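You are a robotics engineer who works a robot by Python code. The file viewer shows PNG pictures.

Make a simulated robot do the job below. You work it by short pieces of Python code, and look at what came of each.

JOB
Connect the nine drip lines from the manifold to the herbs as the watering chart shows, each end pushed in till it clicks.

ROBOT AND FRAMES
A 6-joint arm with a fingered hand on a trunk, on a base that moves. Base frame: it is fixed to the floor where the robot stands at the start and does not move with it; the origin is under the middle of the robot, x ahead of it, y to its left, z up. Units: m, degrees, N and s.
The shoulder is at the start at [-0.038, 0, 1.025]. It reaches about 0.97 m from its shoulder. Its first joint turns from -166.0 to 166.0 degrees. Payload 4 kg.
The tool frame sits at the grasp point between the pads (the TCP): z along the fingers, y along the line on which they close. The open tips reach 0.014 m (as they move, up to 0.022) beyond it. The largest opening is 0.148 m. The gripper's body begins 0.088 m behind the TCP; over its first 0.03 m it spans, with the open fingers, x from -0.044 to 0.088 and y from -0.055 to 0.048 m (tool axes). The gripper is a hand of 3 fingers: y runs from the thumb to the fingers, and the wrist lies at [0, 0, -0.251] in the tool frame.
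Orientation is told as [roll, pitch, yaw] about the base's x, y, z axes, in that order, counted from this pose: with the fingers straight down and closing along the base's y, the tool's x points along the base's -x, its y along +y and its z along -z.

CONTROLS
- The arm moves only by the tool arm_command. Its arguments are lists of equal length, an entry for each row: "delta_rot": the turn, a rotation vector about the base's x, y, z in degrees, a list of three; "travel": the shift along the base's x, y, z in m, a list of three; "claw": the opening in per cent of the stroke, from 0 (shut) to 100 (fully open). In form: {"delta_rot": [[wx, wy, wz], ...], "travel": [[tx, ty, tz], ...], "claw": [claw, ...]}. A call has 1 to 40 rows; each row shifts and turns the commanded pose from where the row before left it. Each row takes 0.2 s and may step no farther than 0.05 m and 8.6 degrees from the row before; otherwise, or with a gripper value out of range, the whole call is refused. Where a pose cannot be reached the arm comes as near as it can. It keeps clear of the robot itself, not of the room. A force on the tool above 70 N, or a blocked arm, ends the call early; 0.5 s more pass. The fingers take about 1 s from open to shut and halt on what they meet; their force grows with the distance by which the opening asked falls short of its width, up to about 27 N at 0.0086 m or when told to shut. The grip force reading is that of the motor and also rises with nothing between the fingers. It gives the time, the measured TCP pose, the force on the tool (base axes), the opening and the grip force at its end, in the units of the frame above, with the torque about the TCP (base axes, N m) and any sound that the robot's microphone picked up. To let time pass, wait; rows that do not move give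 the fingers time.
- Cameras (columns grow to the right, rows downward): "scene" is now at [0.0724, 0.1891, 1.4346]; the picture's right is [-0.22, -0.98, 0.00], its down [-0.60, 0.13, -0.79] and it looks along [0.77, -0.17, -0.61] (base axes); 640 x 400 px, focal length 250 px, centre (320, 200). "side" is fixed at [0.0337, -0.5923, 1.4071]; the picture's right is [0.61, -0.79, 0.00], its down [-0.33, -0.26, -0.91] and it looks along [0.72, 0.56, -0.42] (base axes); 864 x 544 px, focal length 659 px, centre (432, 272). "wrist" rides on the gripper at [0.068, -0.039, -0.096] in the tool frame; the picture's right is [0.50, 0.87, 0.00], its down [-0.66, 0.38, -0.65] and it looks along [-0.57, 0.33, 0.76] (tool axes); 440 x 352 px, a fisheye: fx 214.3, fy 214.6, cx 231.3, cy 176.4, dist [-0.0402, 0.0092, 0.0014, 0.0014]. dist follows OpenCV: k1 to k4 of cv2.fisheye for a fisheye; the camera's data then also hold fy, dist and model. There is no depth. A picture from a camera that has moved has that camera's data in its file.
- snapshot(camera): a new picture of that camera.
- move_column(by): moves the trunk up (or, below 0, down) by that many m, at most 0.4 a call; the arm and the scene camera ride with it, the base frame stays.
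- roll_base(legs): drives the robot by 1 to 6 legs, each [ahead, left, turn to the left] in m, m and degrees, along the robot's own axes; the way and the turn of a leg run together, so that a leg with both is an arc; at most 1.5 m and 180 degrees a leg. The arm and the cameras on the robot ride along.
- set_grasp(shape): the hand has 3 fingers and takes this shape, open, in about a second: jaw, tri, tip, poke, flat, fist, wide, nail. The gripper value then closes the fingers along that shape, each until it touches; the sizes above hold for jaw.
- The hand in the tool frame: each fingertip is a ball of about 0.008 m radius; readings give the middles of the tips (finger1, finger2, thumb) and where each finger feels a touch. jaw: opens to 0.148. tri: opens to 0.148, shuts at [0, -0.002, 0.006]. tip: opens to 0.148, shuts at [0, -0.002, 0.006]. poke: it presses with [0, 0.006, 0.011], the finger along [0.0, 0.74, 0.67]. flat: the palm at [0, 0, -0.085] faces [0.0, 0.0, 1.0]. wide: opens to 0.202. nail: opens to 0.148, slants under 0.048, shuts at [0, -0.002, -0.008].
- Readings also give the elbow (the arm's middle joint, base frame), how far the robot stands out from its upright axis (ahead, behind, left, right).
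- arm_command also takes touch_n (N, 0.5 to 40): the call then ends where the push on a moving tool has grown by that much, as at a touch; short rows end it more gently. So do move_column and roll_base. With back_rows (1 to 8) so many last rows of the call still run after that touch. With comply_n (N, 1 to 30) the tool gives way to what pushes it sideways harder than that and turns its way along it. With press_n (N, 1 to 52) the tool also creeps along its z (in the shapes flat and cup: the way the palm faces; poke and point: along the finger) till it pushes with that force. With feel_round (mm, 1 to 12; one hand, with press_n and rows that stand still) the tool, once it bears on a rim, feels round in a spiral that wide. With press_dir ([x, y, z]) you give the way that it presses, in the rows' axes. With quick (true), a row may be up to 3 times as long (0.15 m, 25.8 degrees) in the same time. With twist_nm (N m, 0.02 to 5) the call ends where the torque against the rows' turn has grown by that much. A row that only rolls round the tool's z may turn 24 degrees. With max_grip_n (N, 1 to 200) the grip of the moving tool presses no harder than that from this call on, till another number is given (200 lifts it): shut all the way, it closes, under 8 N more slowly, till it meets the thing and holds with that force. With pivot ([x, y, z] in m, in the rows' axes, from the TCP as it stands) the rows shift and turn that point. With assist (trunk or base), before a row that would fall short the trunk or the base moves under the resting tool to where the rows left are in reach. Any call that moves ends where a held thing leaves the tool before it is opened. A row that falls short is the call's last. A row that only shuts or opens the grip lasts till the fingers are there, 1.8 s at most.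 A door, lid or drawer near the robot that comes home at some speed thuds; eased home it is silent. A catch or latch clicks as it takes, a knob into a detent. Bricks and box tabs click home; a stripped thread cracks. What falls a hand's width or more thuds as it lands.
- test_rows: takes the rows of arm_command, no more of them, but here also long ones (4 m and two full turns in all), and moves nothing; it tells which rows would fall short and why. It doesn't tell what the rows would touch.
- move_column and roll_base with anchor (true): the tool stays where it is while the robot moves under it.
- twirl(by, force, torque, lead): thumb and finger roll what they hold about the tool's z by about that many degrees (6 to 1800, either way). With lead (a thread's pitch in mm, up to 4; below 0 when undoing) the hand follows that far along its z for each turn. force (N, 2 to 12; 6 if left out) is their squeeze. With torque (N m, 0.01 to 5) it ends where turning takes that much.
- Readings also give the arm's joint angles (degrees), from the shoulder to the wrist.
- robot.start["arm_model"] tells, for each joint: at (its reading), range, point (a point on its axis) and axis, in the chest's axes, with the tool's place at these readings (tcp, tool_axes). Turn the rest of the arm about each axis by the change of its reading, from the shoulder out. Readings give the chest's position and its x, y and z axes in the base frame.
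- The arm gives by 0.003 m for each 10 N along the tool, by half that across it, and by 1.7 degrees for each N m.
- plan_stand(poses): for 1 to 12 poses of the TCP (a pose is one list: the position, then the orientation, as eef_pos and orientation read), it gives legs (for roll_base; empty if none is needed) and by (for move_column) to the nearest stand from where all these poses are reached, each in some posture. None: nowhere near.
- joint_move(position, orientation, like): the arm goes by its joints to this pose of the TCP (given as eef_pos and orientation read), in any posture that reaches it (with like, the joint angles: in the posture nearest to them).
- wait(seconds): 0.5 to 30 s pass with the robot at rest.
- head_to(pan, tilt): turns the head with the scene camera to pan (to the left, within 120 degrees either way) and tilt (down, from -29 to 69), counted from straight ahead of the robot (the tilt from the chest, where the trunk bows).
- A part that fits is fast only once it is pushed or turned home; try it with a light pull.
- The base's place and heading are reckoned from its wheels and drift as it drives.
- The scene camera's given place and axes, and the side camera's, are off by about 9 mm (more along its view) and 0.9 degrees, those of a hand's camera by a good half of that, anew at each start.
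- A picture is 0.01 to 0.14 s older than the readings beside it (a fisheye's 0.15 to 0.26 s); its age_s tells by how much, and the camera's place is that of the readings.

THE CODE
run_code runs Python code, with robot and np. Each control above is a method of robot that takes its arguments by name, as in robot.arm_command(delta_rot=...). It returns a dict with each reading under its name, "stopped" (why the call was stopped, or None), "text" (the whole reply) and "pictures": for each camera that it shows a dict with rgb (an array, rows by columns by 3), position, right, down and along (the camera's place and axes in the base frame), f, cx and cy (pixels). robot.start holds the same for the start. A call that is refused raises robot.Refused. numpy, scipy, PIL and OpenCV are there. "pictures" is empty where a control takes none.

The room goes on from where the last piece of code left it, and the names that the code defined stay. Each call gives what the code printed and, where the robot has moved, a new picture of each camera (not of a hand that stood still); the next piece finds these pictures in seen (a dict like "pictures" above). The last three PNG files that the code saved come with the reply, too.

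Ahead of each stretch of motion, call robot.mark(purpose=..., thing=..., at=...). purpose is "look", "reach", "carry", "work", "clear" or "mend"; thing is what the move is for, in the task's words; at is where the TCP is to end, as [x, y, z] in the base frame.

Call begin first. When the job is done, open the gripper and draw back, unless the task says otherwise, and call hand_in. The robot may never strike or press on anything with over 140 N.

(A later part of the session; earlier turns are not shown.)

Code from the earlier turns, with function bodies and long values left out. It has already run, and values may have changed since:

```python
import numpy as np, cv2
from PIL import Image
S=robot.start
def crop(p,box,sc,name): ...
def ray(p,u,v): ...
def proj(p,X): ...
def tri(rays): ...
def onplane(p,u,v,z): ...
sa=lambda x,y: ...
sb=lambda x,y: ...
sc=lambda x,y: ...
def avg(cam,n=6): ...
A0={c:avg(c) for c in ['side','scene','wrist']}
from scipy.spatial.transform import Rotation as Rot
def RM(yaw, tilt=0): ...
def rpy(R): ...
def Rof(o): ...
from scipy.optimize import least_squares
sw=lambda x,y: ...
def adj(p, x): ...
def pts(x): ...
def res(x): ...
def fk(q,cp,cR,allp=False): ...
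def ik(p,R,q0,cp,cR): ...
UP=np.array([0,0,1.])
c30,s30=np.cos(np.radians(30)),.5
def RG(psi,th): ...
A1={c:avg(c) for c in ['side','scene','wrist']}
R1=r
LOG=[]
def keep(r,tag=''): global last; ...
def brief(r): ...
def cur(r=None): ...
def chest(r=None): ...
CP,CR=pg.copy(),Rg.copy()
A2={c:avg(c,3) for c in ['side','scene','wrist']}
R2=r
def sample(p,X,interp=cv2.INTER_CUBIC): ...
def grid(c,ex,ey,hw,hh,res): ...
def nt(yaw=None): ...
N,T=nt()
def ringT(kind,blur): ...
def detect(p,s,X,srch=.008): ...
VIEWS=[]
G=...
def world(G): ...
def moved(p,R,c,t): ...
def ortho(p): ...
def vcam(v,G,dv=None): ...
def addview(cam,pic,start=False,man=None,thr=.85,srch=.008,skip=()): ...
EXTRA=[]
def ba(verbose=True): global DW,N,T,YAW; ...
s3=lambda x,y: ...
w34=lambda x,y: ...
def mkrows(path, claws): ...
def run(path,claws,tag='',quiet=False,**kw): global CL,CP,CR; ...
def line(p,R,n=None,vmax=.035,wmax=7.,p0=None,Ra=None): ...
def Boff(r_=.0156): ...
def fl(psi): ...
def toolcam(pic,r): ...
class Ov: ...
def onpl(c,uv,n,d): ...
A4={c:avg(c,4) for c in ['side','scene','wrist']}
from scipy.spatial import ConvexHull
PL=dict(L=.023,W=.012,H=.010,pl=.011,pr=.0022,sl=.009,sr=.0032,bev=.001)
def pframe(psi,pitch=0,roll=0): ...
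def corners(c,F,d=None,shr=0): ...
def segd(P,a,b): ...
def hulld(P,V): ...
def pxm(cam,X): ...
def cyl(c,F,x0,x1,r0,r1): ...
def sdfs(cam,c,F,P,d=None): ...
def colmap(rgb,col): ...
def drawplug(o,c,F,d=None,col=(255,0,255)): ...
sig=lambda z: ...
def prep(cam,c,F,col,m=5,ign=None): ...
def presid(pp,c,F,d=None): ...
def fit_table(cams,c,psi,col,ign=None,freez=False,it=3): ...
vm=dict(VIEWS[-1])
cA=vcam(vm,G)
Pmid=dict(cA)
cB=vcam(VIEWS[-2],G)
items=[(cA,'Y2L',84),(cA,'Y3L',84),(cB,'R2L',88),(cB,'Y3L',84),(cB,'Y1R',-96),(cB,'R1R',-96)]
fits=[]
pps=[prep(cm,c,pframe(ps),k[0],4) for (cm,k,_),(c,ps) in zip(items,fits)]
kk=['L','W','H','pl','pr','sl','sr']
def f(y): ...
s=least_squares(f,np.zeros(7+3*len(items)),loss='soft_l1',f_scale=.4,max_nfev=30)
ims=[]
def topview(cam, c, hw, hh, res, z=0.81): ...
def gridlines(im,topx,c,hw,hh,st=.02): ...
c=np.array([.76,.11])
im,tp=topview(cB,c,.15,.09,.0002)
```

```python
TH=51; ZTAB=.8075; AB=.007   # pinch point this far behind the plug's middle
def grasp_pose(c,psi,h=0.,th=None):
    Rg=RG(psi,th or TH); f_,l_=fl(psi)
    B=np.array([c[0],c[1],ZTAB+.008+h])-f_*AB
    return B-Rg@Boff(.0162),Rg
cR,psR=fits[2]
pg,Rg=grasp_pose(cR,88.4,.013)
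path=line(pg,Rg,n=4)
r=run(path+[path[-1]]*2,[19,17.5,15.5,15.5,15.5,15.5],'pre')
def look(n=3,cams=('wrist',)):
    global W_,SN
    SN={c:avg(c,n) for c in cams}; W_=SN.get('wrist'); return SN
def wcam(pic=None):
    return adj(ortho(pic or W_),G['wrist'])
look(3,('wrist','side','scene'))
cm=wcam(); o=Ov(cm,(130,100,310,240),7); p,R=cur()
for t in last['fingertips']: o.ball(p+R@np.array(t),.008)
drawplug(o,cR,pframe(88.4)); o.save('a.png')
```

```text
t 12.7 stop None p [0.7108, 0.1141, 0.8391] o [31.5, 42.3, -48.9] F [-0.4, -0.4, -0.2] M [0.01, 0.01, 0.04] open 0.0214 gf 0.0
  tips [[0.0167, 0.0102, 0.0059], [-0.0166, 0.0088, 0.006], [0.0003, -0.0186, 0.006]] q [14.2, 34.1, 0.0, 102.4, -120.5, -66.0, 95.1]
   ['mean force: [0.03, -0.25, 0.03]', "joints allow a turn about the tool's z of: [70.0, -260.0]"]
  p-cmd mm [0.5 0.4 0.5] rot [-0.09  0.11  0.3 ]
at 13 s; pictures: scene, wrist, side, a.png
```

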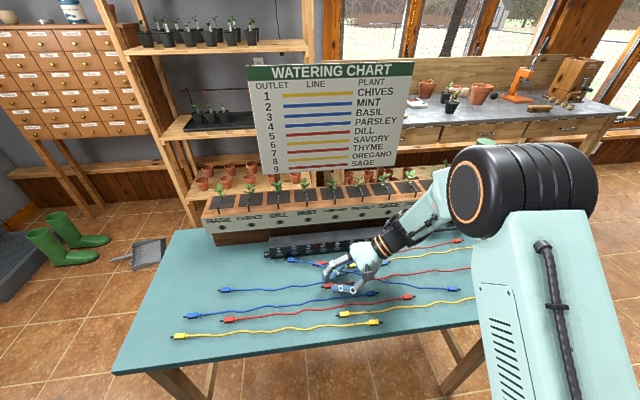

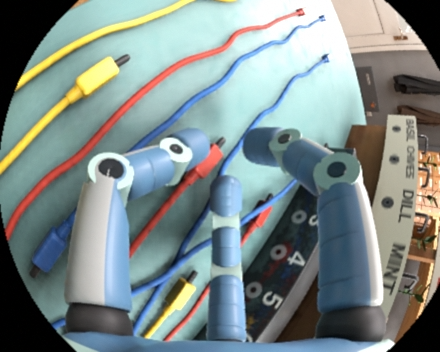

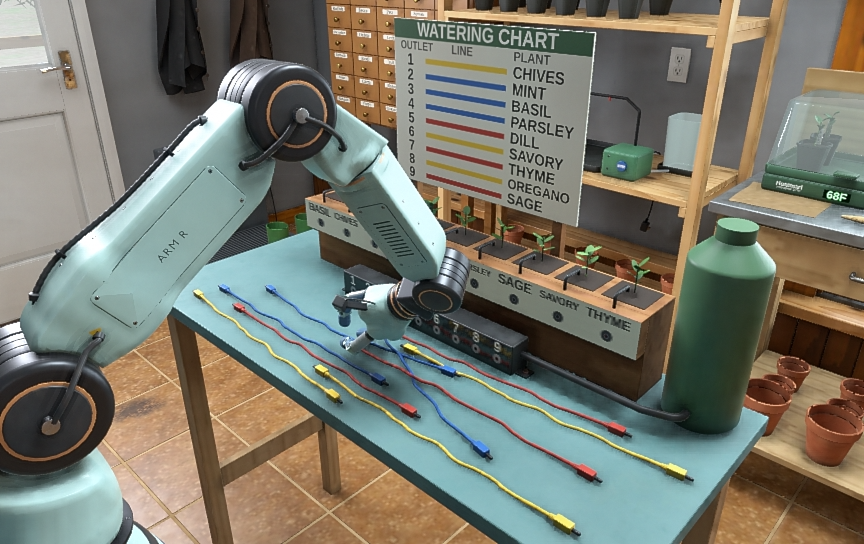

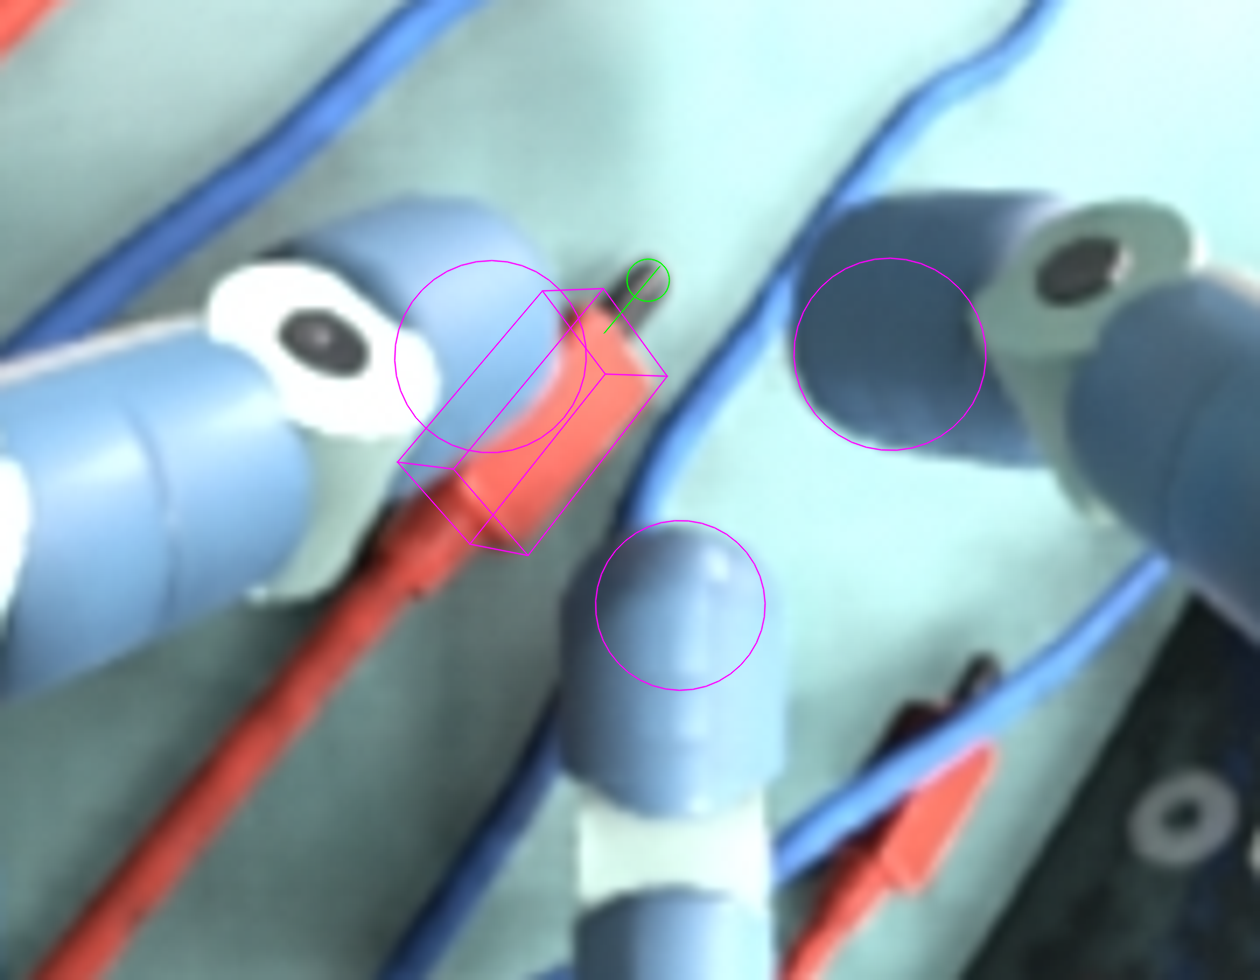

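```python
pg,Rg=grasp_pose(cR,88.4,-.005)
path=[(CP+(pg-CP)*k,CR) for k in np.linspace(0,1,7)[1:]]
r=run(path,[15.5]*6,'touch',touch_n=4)
p,R=cur(); print([p+R@np.array(t) for t in r['fingertips']]); print(r['text'])
look(3)
cm=wcam(); o=Ov(cm,(130,100,310,240),7)
for t in last['fingertips']: o.ball(p+R@np.array(t),.008)
drawplug(o,cR,pframe(88.4)); o.save('a.png')
```

```text
t 14.3 stop None p [0.7103, 0.1142, 0.8209] o [31.7, 42.4, -48.8] F [-0.2, 0.4, 1.5] M [0.0, -0.05, 0.01] open 0.0213 gf 0.0
  tips [[0.0167, 0.0102, 0.0059], [-0.0169, 0.0101, 0.0063], [0.0003, -0.0186, 0.006]] q [14.1, 36.2, 0.0, 102.1, -119.7, -65.1, 93.4]
   ['touch: [-, -, [-0.0047, -0.0206, 0.0147]]', "joints allow a turn about the tool's z of: [80.0, -260.0]"]
  p-cmd mm [0.  0.5 0.3] rot [0.08 0.06 0.26]
[array([0.7112, 0.1311, 0.8324]), array([0.7275, 0.1127, 0.8095]), array([0.694 , 0.1136, 0.8101])]
time: 14.3
eef_pos: [0.7103, 0.1142, 0.8209]
orientation: [31.7, 42.4, -48.8]
ft_force: [-0.2, 0.4, 1.5]
moment: [0.0, -0.05, 0.01]
opening: 0.0213
gripper_force: 0.0
shape: tip
fingertips: [[0.0167, 0.0102, 0.0059], [-0.0169, 0.0101, 0.0063], [0.0003, -0.0186, 0.006]]
touch: [-, -, [-0.0047, -0.0206, 0.0147]]
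joint angles: [14.1, 36.2, 0.0, 102.1, -119.7, -65.1, 93.4]
elbow: [0.5047, -0.0176, 1.2539]
joints allow a turn about the tool's z of: [80.0, -260.0]
trunk travel left (down, up): [-0.175, 0.142]
robot x, y, heading: [0.2519, 0.0426, 0.5]
stands out: [0.519, 0.313, 0.351, 0.26]
chest position: [0.1812, 0.0403, 1.0309]
chest axes: [[0.9823, 0.0053, -0.1874], [-0.0053, 1.0, 0.0], [0.1874, 0.001, 0.9823]]
head pan, tilt: [-12.5, 37.9]
at 14 s; pictures: scene, wrist, side, a.png
```

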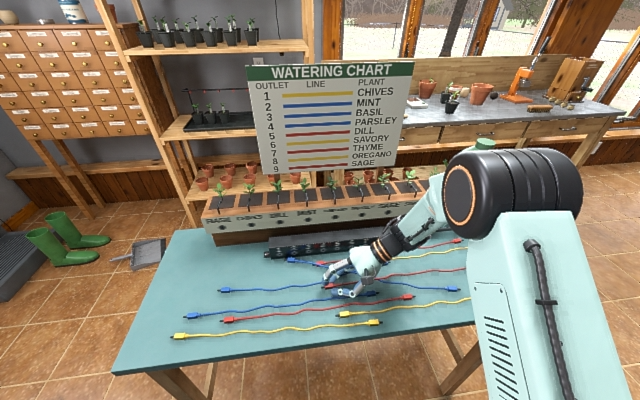

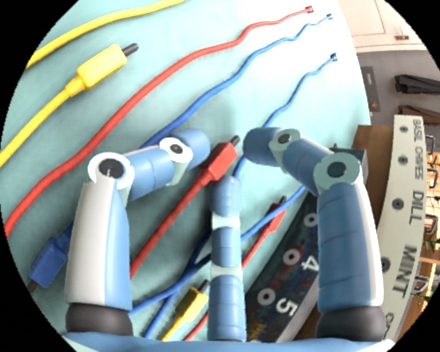

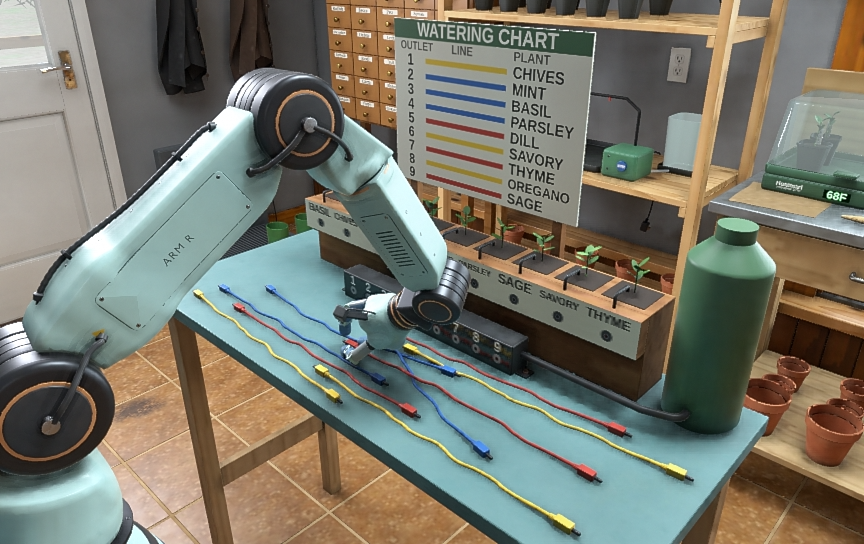

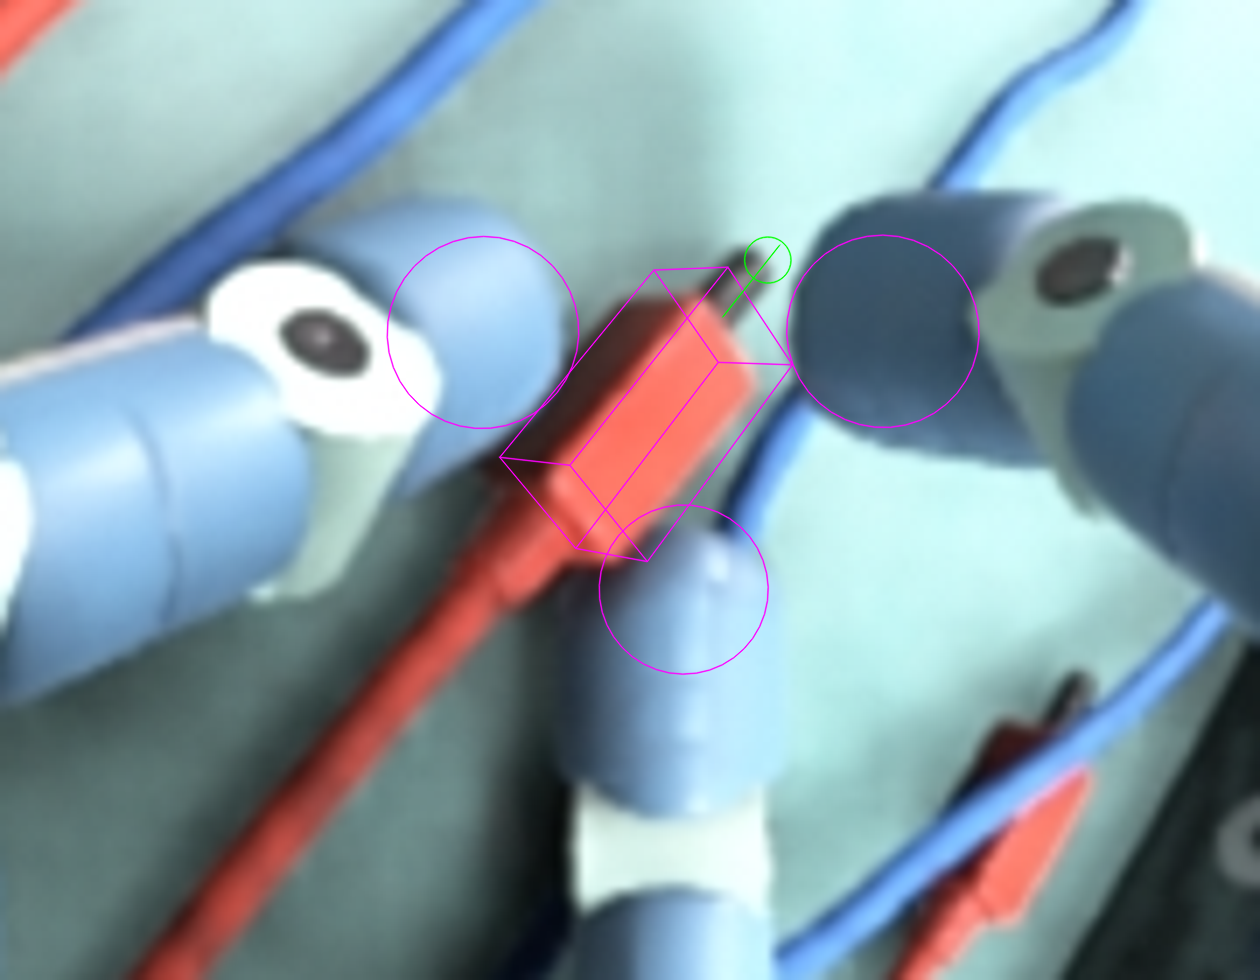

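```python
Vt=addview('wrist',W_); print(Vt['obs'].keys()); Rt_=last; Wt=W_
robot.mark(purpose="reach",thing="red drip line, manifold end",at=[float(v) for v in CP-UP*.002])
path=[(CP-UP*d,CR) for d in (.0008,.0015,.002,.002,.002,.002)]
r=run(path,[12,9,6,3,0,0],'pinch')
p,R=cur(); print([p+R@np.array(t) for t in r['fingertips']])
look(3)
cm=wcam(); o=Ov(cm,(130,100,310,240),7)
for t in last['fingertips']: o.ball(p+R@np.array(t),.008)
o.save('a.png')
```

```text
dict_keys(['basil', 'chives', 'dill', 'o4', 'o5'])
t 16.4 stop None p [0.7104, 0.1136, 0.8188] o [31.7, 42.4, -48.8] F [1.2, 0.3, 2.8] M [0.05, 0.0, 0.0] open 0.0168 gf 26.8
  tips [[0.0026, 0.0015, -0.0009], [-0.008, 0.0096, 0.0032], [0.0001, -0.013, 0.0037]] q [14.2, 36.4, 0.0, 102.1, -119.6, -65.0, 93.2]
   ['mean force: [0.23, -0.06, 1.64]', 'touch: [[-0.0035, 0.0019, 0.0064], [-0.0063, 0.0031, 0.0028], [-0.002, -0.0074, 0.0033]]', "joints allow a turn about the tool's z of: [80.0, -260.0]"]
  p-cmd mm [ 0.1 -0.1  0.2] rot [0.08 0.06 0.26]
[array([0.7104, 0.1148, 0.8217]), array([0.7227, 0.1145, 0.8151]), array([0.6991, 0.1127, 0.8115])]
at 16 s; pictures: scene, wrist, side, a.png
```

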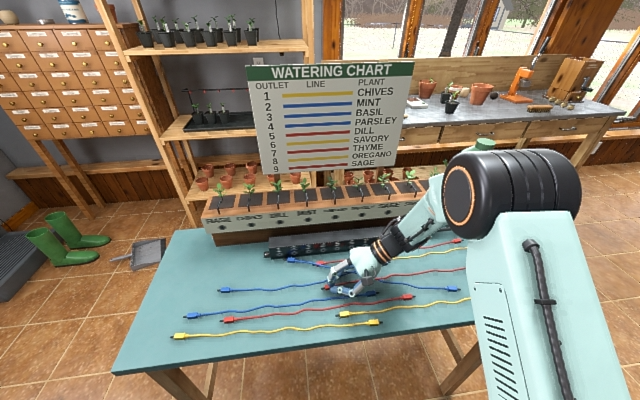

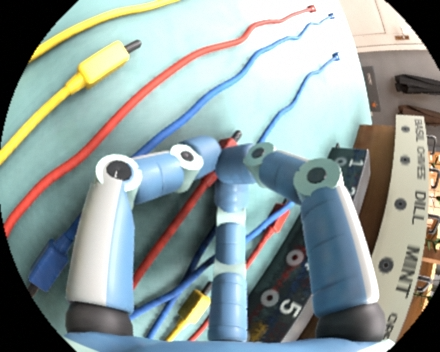

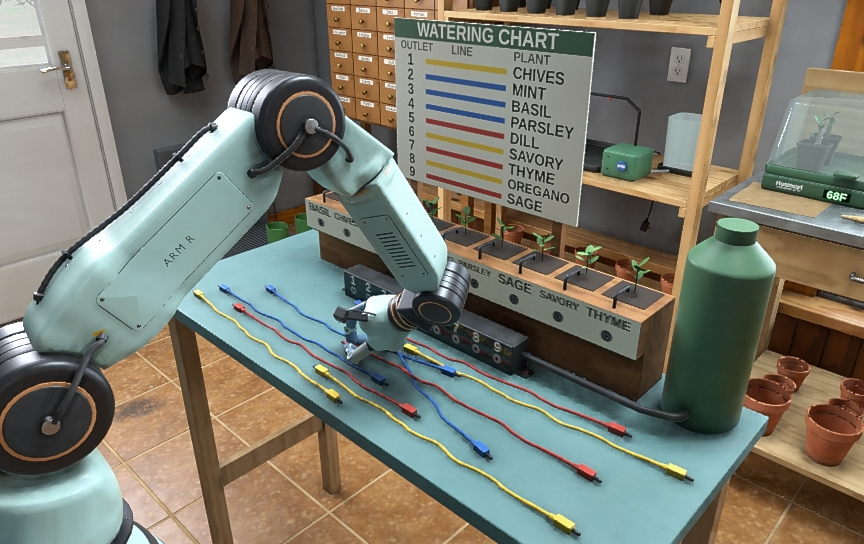

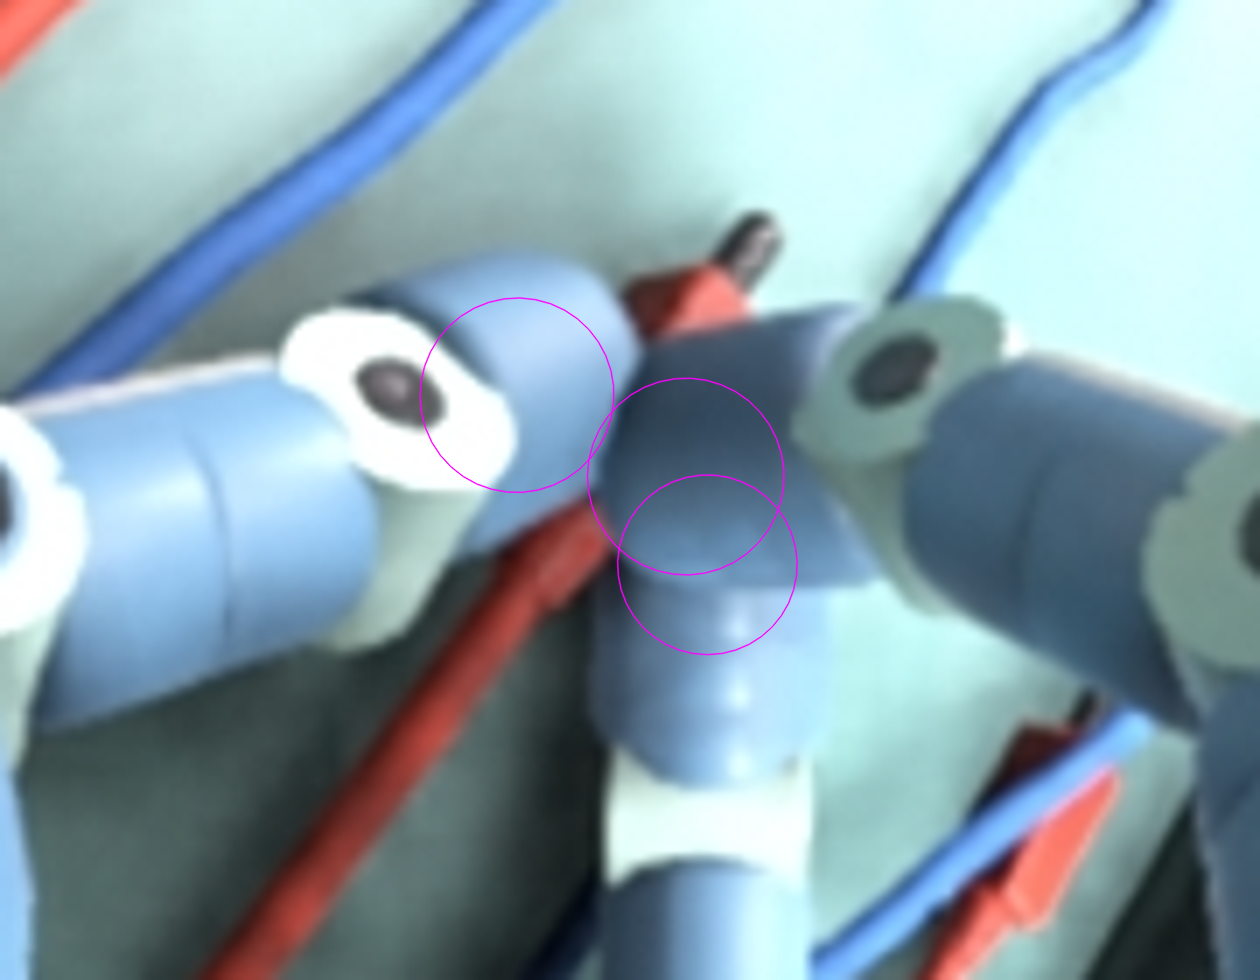

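```python
Wg=W_; Rgr=last
robot.mark(purpose="carry",thing="red drip line, manifold end, to outlet 9",at=[float(v) for v in DW['o9']-N*.02+UP*.01])
path=[(CP+UP*d,CR) for d in (.005,.013,.023,.035,.045)]
r=run(path,[0]*5,'lift')
look(3,('wrist','side','scene'))
o=Ov(wcam(),(130,100,310,240),7); o.save('a.png')
crop(SN['scene'],(305,240,385,300),14,'b.png')
```

```text
t 17.4 stop stopped in row 3: the held thing left the tool; the commanded pose is now the measured one p [0.7114, 0.1138, 0.8262] o [31.7, 42.4, -48.8] F [0.6, 0.6, 2.7] M [-0.01, -0.03, 0.02] open 0.0019 gf 0.0
  tips [[0.0067, 0.0024, 0.0069], [-0.007, 0.0072, 0.0062], [0.0002, -0.0106, 0.0065]] q [14.2, 35.6, 0.0, 102.2, -119.9, -65.4, 93.9]
   ['touch: [-, [-0.0069, 0.0052, 0.0099], -]', "joints allow a turn about the tool's z of: [70.0, -260.0]", 'stopped in row 3: the held thing left the tool; the commanded pose is now the measured one']
  p-cmd mm [  1.1   0.1 -37.4] rot [0.08 0.06 0.26]
at 17 s; pictures: scene, wrist, side, a.png, b.png
```

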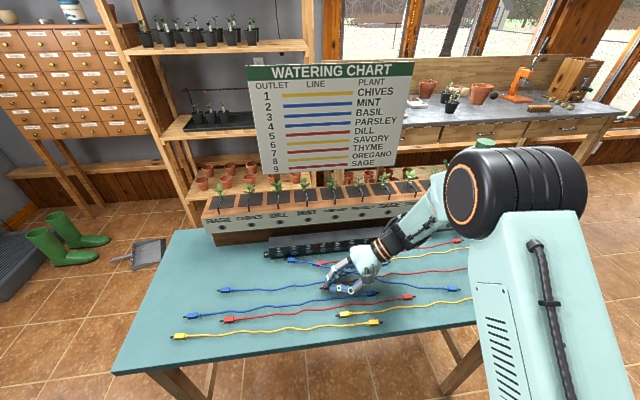

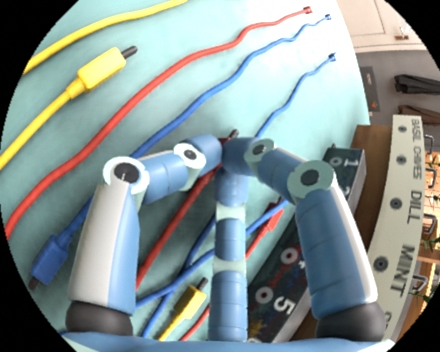

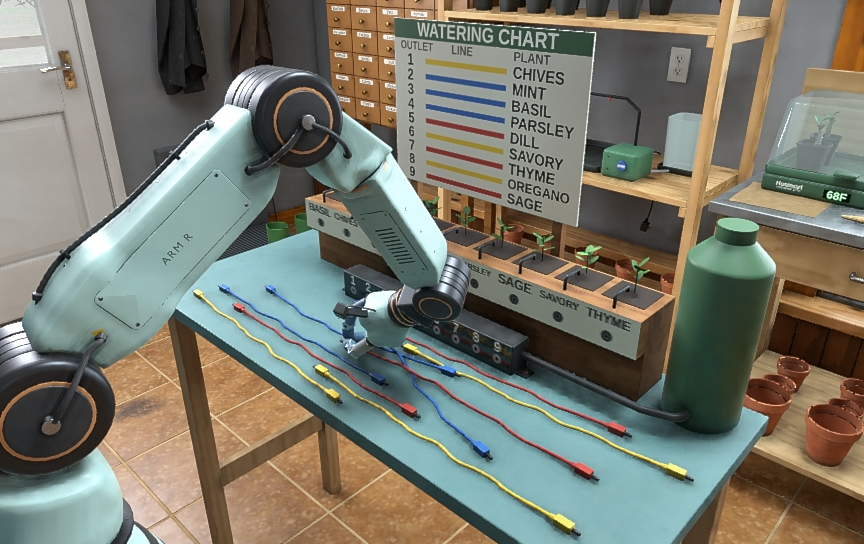

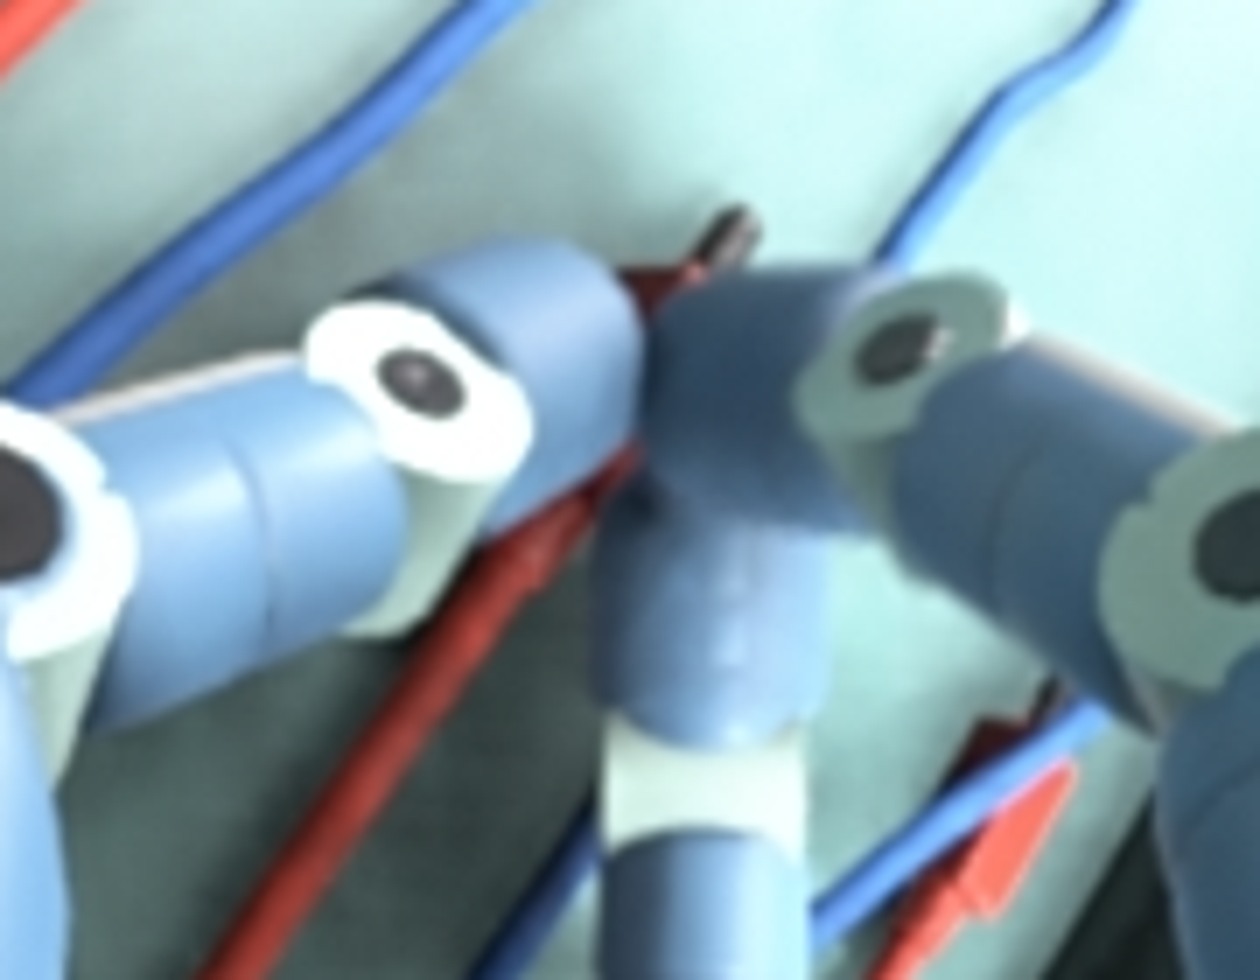

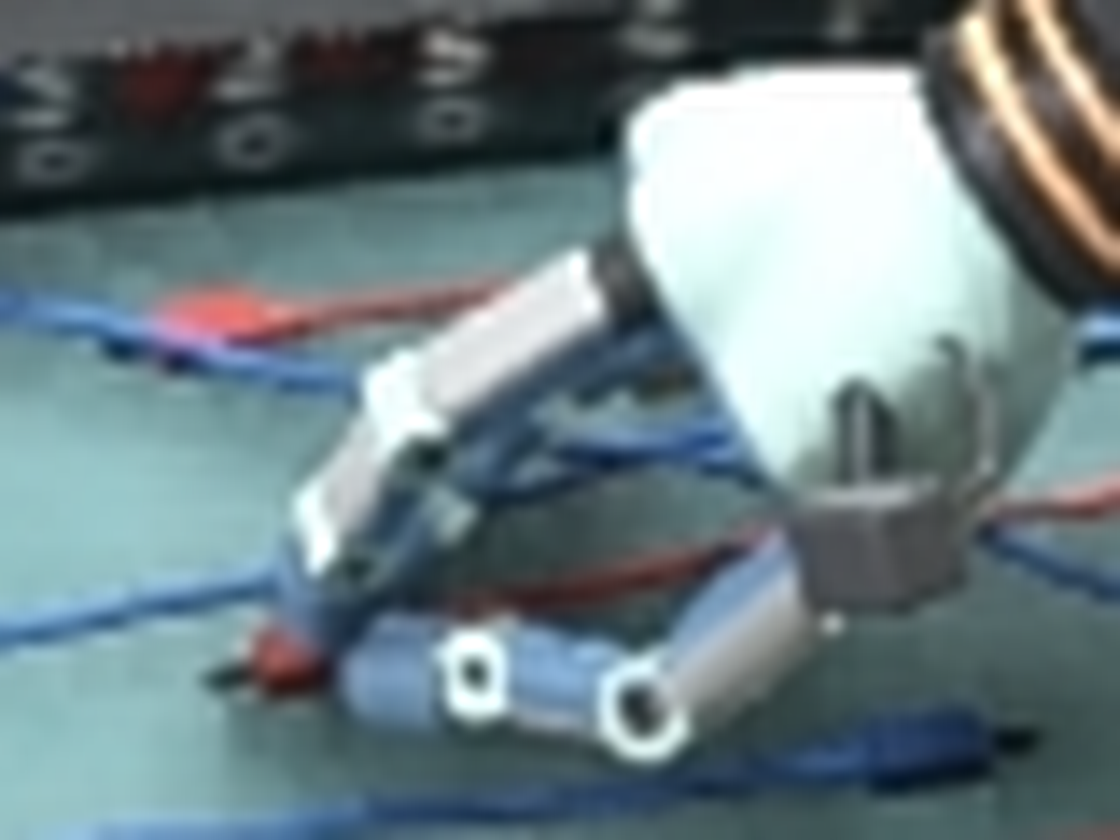

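```python
ZTAB=.8008
EXTRA.append(lambda g:(g['zp']-(ZTAB+.0052))/.0006)
ba()
robot.mark(purpose="mend",thing="red drip line, manifold end",at=[.711,.115,.82])
pg,Rg=grasp_pose(cR+[0,.002,0],88.4,.02,th=32)
path=line(pg,Rg,n=4)
r=run(path+[path[-1]],[6,12,16,16,16],'reopen')
look(3,('wrist','scene'))
v=addview('wrist',W_); print(v['obs'].keys())
cm=vcam(v,G); c=np.array([.72,.11]); im,tp=topview(cm,c,.07,.05,.0001,z=ZTAB+.003); gridlines(im,tp,c,.07,.05,.01); Image.fromarray(im).save('a.png')
```

```text
side [-0.6302  0.0089  0.064  -0.0018  0.004  -0.0101] +- [0.1385 0.1907 0.1673 0.0035 0.0027 0.0038]
scene [ 0.4433  0.5975  0.6607 -0.002   0.0127  0.007 ] +- [0.2336 0.2054 0.1532 0.0027 0.0034 0.0026]
wrist [0.2985 0.4028 0.5487 0.0023 0.0017 0.0047] +- [0.1292 0.1351 0.1757 0.0011 0.0013 0.0017]
st [0.0014 0.0036 0.2342] +- [0.0016 0.0019 0.1376]
rig [-5.4784  0.8776  0.0583  0.9078  0.0848  0.8262  0.0636  0.8217  0.0449 -0.0178] +- [0.2058 0.0015 0.0014 0.0009 0.0003 0.0015 0.0014 0.0008 0.0002 0.0829]
zp [0.8062] +- [0.0006]
side 35 0.42 [ 0.  0. -0.  0.  0.  0.]
scene 34 0.47 [-0.0201  0.0123 -0.0449  0.0001 -0.0002 -0.0003]
wrist 26 0.47 [ 0.025  -0.0266  0.0684  0.0001  0.0003  0.0001]
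scene 34 0.4 [ 0.0218 -0.0328  0.0078 -0.0001  0.0002  0.0001]
wrist 18 0.62 [ 0.0129  0.0406  0.0511 -0.0005 -0.0004  0.0001]
wrist 22 0.95 [-0.0157  0.031   0.0159  0.0007  0.0002 -0.0002]
wrist 11 0.73 [ 0.0219  0.1628 -0.1022  0.0002 -0.0011 -0.001 ]
wrist 5 0.4 [ 0.0394 -0.047   0.0267 -0.0003  0.0009  0.0005]
t 18.7 stop None p [0.7091, 0.1191, 0.8388] o [17.1, 27.3, -57.3] F [-1.0, -0.7, 0.0] M [0.01, 0.01, -0.04] open 0.0235 gf 0.0
  tips [[0.018, 0.0098, 0.0058], [-0.0161, 0.0094, 0.0059], [0.0005, -0.0191, 0.0064]] q [6.7, 26.4, 0.0, 105.1, -135.3, -50.6, 112.1]
   ["joints allow a turn about the tool's z of: [60.0, -280.0]"]
  p-cmd mm [-1.2  0.2  0.6] rot [-0.14  0.18  0.17]
dict_keys(['chives', 'dill', 'o4', 'o7'])
at 19 s; pictures: scene, wrist, side, a.png
```

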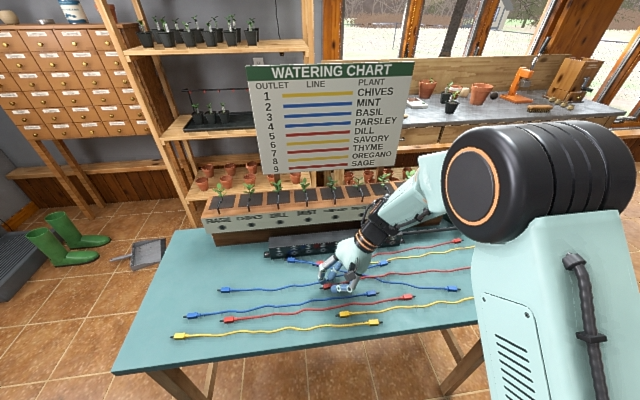

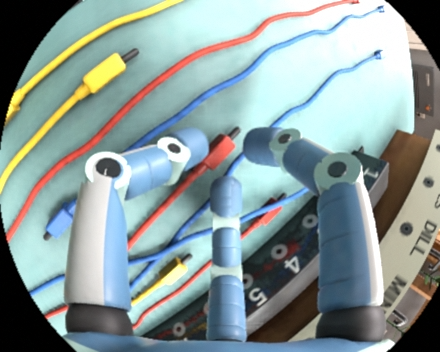

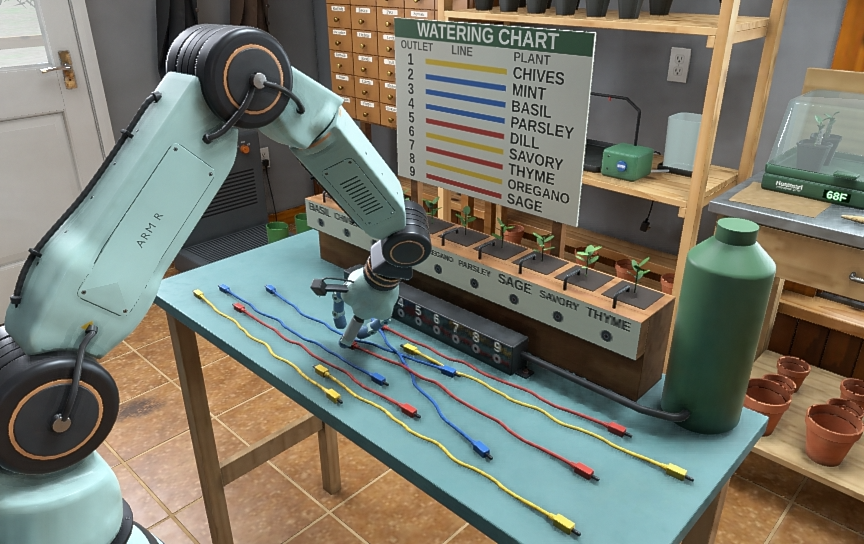

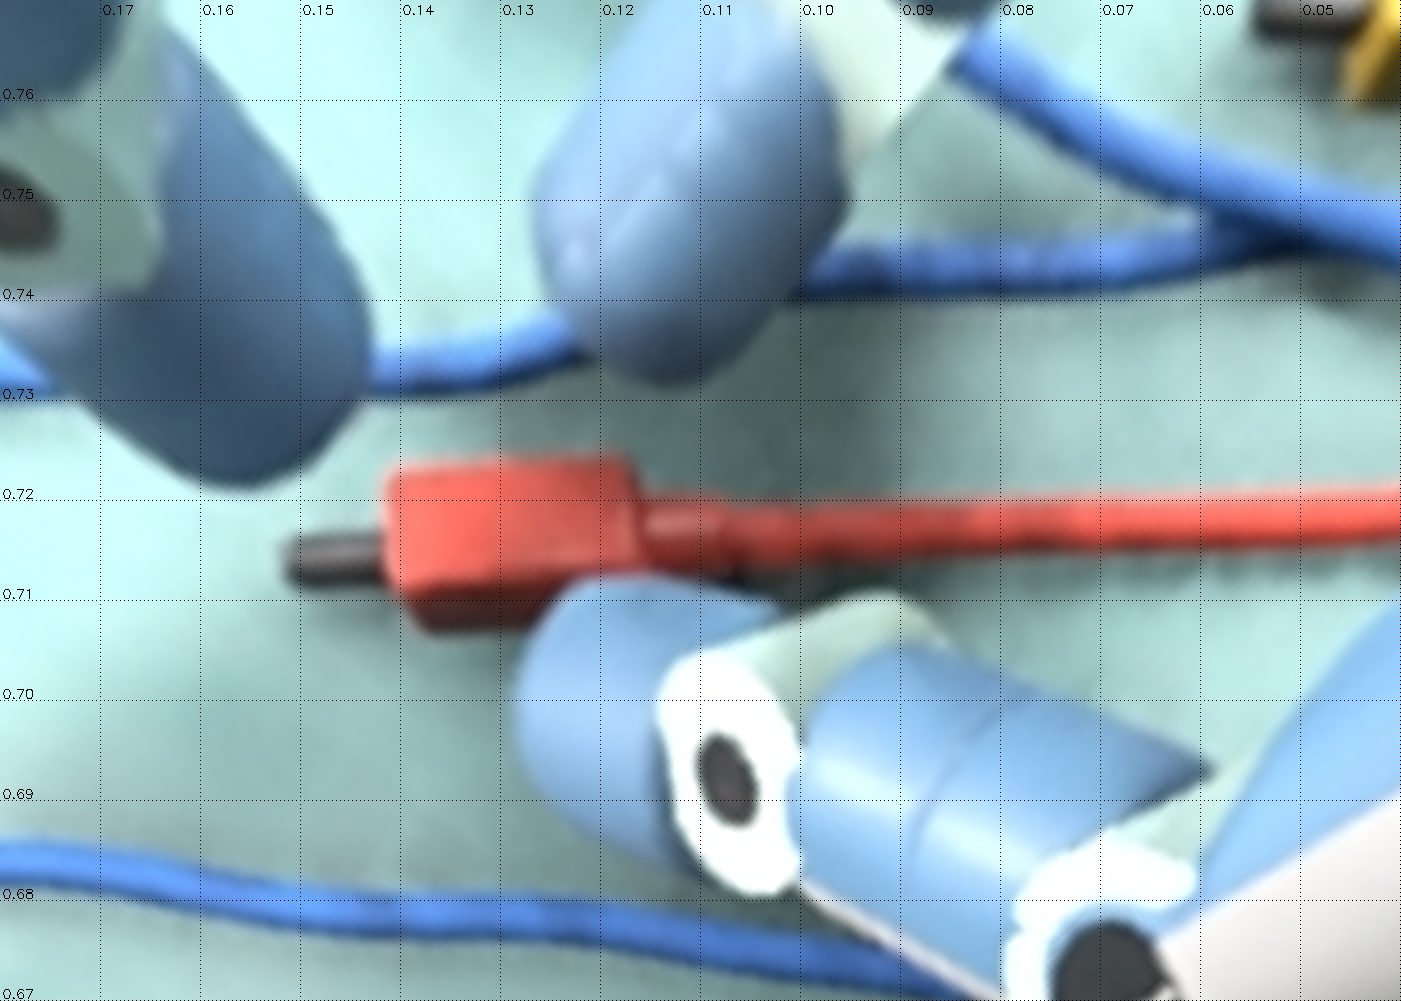

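```python
_a=np.radians(-30); _rad=np.array([np.cos(_a),np.sin(_a),0]); _al=-_rad*.6543+np.array([0,0,.7562]); _ri=np.array([.5,.866,0]);_ri/=np.linalg.norm(_ri)
NOM=dict(A2['wrist']); NOM.update(position=np.array([.0677,-.0391,-.0955]),right=_ri,along=_al/np.linalg.norm(_al)); NOM['down']=np.cross(NOM['along'],NOM['right'])
allw=[(A0['wrist'],S),(A1['wrist'],R1),(A2['wrist'],R2),(A4['wrist'],LOG[4][1]),(Wt,Rt_),(Wg,Rgr),(W_,last)]
print(np.mean([cur(r)[1].T@(w['position']-cur(r)[0]) for w,r in allw],0),np.mean([cur(r)[1].T@w['along'] for w,r in allw],0),NOM['along'],NOM['down'])
print([l[0] for l in LOG],LOG[4][1]['fingertips'])
FD=[np.array([c30,s30,0]),np.array([-c30,s30,0]),np.array([0,-1.,0])]
def blob(img,uv,r=5):
    g=img.astype(float).mean(2); u,v=uv
    for _ in range(4):
        xs,ys=np.meshgrid(np.arange(int(u)-r-3,int(u)+r+4),np.arange(int(v)-r-3,int(v)+r+4)); m=np.hypot(xs-u,ys-v)<r+2; z=g[ys,xs]
        lo,hi=np.percentile(z[m],15),np.percentile(z[m],85); w=np.clip((hi-z)/(hi-lo)*2-.5,0,1)*m; u,v=(w*xs).sum()/w.sum(),(w*ys).sum()/w.sum()
    return np.array([u,v])
a7=lambda x,y:(120+x/7-.5,100+y/7-.5)
ST=[dict(img=A2['wrist']['rgb'],tips=np.array(R2['fingertips']),pins={(0,0):w34(1258,375),(0,1):w34(1324,556),(2,0):w34(279,380),(2,1):w34(218,555)},
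     sil={2:[w34(*q) for q in[(240,345),(275,312),(320,295),(352,305),(370,335),(368,370),(345,400)]],0:[w34(*q) for q in[(1300,345),(1270,310),(1230,291),(1195,300),(1175,330),(1178,365),(1200,405)]],1:[w34(*q) for q in[(733,850),(735,815),(750,793),(775,786),(800,795),(815,820),(817,850)]]}),
    dict(img=A4['wrist']['rgb'],tips=np.array(LOG[4][1]['fingertips']),pins={(0,0):a7(1175,260),(0,1):(342,168),(2,0):a7(343,322),(2,1):(101,166)},
     sil={2:[a7(*q) for q in[(330,232),(380,200),(440,183),(490,183),(530,200),(565,245),(585,290),(592,330),(585,380),(550,410),(500,440),(450,466)]],0:[a7(*q) for q in[(1100,184),(1020,184),(960,190),(915,215),(890,260),(881,320),(890,372),(925,415),(980,440),(1050,452),(1110,460)]],1:[a7(*q) for q in[(633,760),(631,680),(633,615),(655,578),(695,550),(745,541),(795,550),(835,580),(854,625),(856,700),(855,760)]]})]
for s_ in ST:
    for k in s_['pins']: 
        n_=blob(s_['img'],s_['pins'][k],5 if k[1]==0 else 10); print(k,np.round(s_['pins'][k],1),np.round(n_,1)); s_['pins'][k]=n_
def fing(y,si,i):
    # y: Ld,Lm,wd,wm,rho,rhow,fil,end,off, then per state: distal slant, middle slant
    t=ST[si]['tips'][i]; e=FD[i]; z=np.array([0,0,1.]); n=np.cross(z,e); a,b=np.radians(y[9+2*si:11+2*si])
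    ax=-e*np.sin(a)+z*np.cos(a); do=e*np.cos(a)+z*np.sin(a)
    jd=t-ax*y[0]*.001+do*y[8]*.001; jm=jd-(-e*np.sin(b)+z*np.cos(b))*y[1]*.001; jm=jm-n*(jm@n)*.4
    sg=np.sign(n@NOM['position'])
    th=np.linspace(0,2*np.pi,24,endpoint=False)[:,None]; ring=(np.cos(th)*do*(y[4]-y[6])+np.sin(th)*n*(y[5]-y[6]))*.001
    c0=t+do*y[8]*.001
    core=np.vstack([c0+ax*(y[7]-y[6])*.001+ring,c0-ax*.012+ring])
    return jd+sg*n*y[2]*.001,jm+sg*n*y[3]*.001,core,jd,jm
def fres(he,y):
    c=adj(NOM,he); r=[]
    for si,s_ in enumerate(ST):
        for i in range(3):
            pd,pm,core,_,_=fing(y,si,i)
            if i!=1: r+=list((proj(c,pd)-s_['pins'][(i,0)])/.7)+list((proj(c,pm)-s_['pins'][(i,1)])/2.)
            r+=list((hulld(np.array(s_['sil'][i]),proj(c,core))-y[6]*.001*pxm(c,s_['tips'][i]))/.7)
    return np.array(r)
y0=np.array([20,35,9,10,10,10.5,7,9,1,5,-20,43,30.])
sdw=np.array([.13,.135,.175,.0011,.0013,.0017])
s=least_squares(lambda x:np.r_[fres(x[:6],x[6:]),(x[:6]-G['wrist'])/sdw],np.r_[G['wrist'],y0],x_scale=np.r_[sdw,np.ones(13)],loss='soft_l1')
print(np.sqrt(np.mean(s.fun**2)),s.x[:6],np.round(s.x[6:],1)); print(np.sqrt(np.diag(np.linalg.inv(s.jac.T@s.jac))))
HE=s.x[:6].copy(); YF=s.x[6:].copy()
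c=adj(NOM,HE); c['rgb']=ST[1]['img']; o=Ov(c,(70,100,380,240),5)
for i in range(3):
    pd,pm,core,jd,jm=fing(YF,1,i); print(i,np.round([jd@FD[i],jd[2],jm@FD[i],jm[2]],4)); o.dot(pd);o.dot(pm)
    for q in core[:24:2]: o.ball(q,YF[6]*.001,(255,255,0))
    o.ball(ST[1]['tips'][i],.008)
o.save('a.png')
```

```text
[ 0.0675 -0.039  -0.0955] [-0.5664  0.3273  0.7563] [-0.5667  0.3272  0.7562] [-0.6549  0.3781 -0.6543]
['roll', '', 'jm', 'hover', '', '', 'pre', 'touch', 'pinch', 'lift', 'reopen'] [[0.0073, 0.0039, -0.0004], [-0.008, 0.0033, -0.0008], [0.001, -0.0145, 0.0014]]
(0, 0) [369.5 109.8] [369.6 110.2]
(0, 1) [388.9 163. ] [388.7 163.9]
(2, 0) [ 81.6 111.3] [ 81.4 111.4]
(2, 1) [ 63.6 162.7] [ 64.3 163.1]
(0, 0) [287.4 136.6] [287.1 136.8]
(0, 1) [342 168] [340.4 168.1]
(2, 0) [168.5 145.5] [168.6 146. ]
(2, 1) [101 166] [102.8 165.8]
4.2374622458847915 [ 0.2303  1.2191  0.8871 -0.0005  0.0115 -0.0091] [ 32.6  35.    5.3   4.   -1.9  -1.5   4.4 -19.    8.9 -11.7 -21.4  24.4  38.8]
[0.1491 0.3877 0.1787 0.001  0.0006 0.0022 2.5155 3.3846 1.5936 3.9685 1.6127 1.5594 0.8451 1.6035 1.444  2.2714 1.6559 4.4316 6.6396]
0 [ 0.0298 -0.0264  0.0517 -0.0536]
1 [ 0.0301 -0.0268  0.0521 -0.054 ]
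2 [ 0.0361 -0.0246  0.058  -0.0518]
at 19 s; pictures: a.png
```

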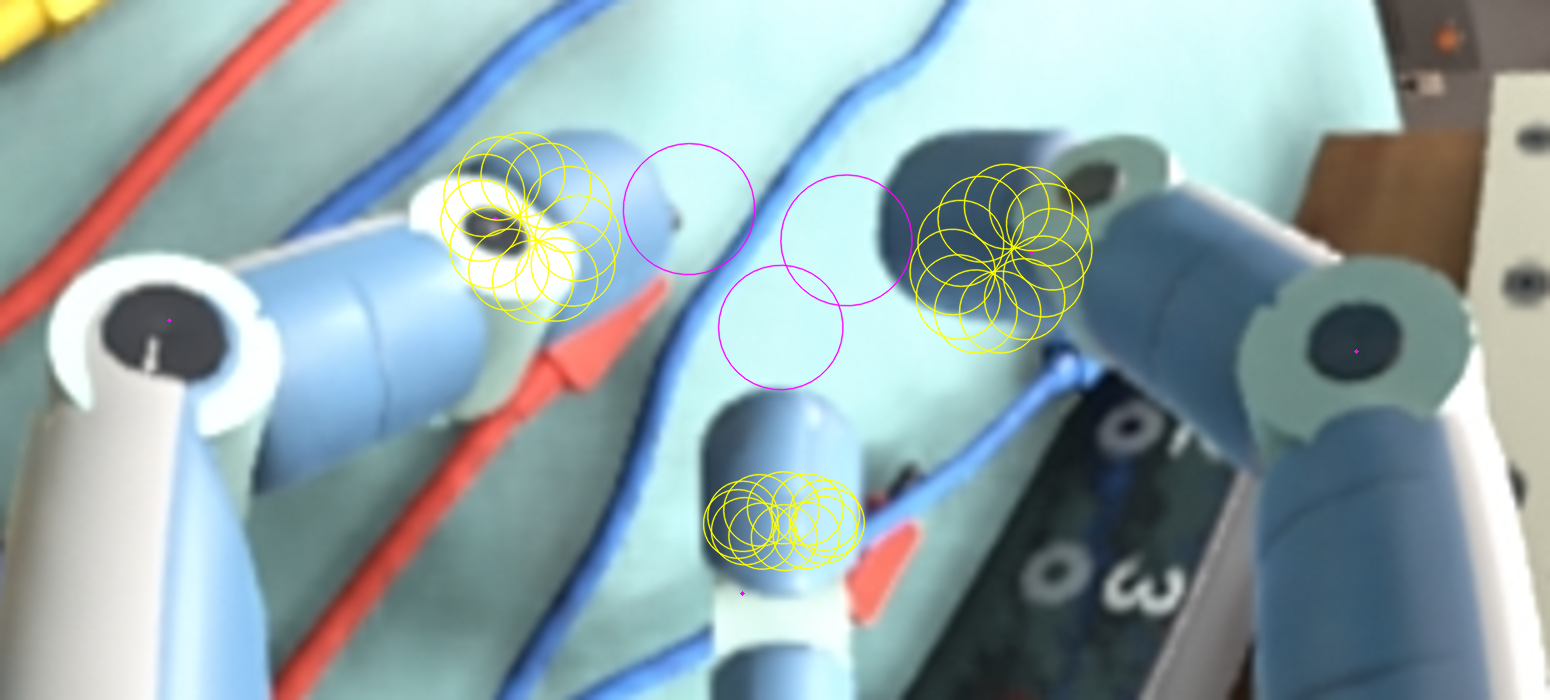

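```python
ST[1]['tips']=np.array(LOG[5][1]['fingertips'])
s=least_squares(lambda x:np.r_[fres(x[:6],x[6:]),(x[:6]-G['wrist'])/sdw],np.r_[G['wrist'],y0],x_scale=np.r_[sdw,np.ones(13)],loss='soft_l1')
print(np.sqrt(np.mean(s.fun**2)),s.x[:6],np.round(s.x[6:],1)); print(np.sqrt(np.diag(np.linalg.inv(s.jac.T@s.jac))))
HE=s.x[:6].copy(); YF=s.x[6:].copy()
c=adj(NOM,HE); c['rgb']=ST[1]['img']; o=Ov(c,(70,100,380,240),5)
for i in range(3):
    pd,pm,core,jd,jm=fing(YF,1,i); print(i,np.round([jd@FD[i],jd[2],jm@FD[i],jm[2]],4)); o.dot(pd);o.dot(pm)
    for q in core[:24:3]: o.ball(q,YF[6]*.001,(255,255,0))
    o.ball(ST[1]['tips'][i],.008)
o.save('a.png')
```

```text
1.999580047647792 [0.1318 0.4469 0.5019 0.002  0.0016 0.0102] [ 14.8  36.5   2.5   4.1   9.4   9.9   9.2   8.2  -0.3  -7.3 -21.4  42.   31.3]
[0.2025 0.1274 0.0976 0.0003 0.0005 0.0008 0.9693 3.6269 0.7488 4.2368 0.3309 0.1521 0.6524 0.5616 0.6889 2.1752 1.7275 2.6675 5.2133]
0 [ 0.0317 -0.0052  0.0506 -0.0363]
1 [ 0.0324 -0.0054  0.0513 -0.0365]
2 [ 0.0327 -0.0054  0.0516 -0.0365]
at 19 s; pictures: a.png
```

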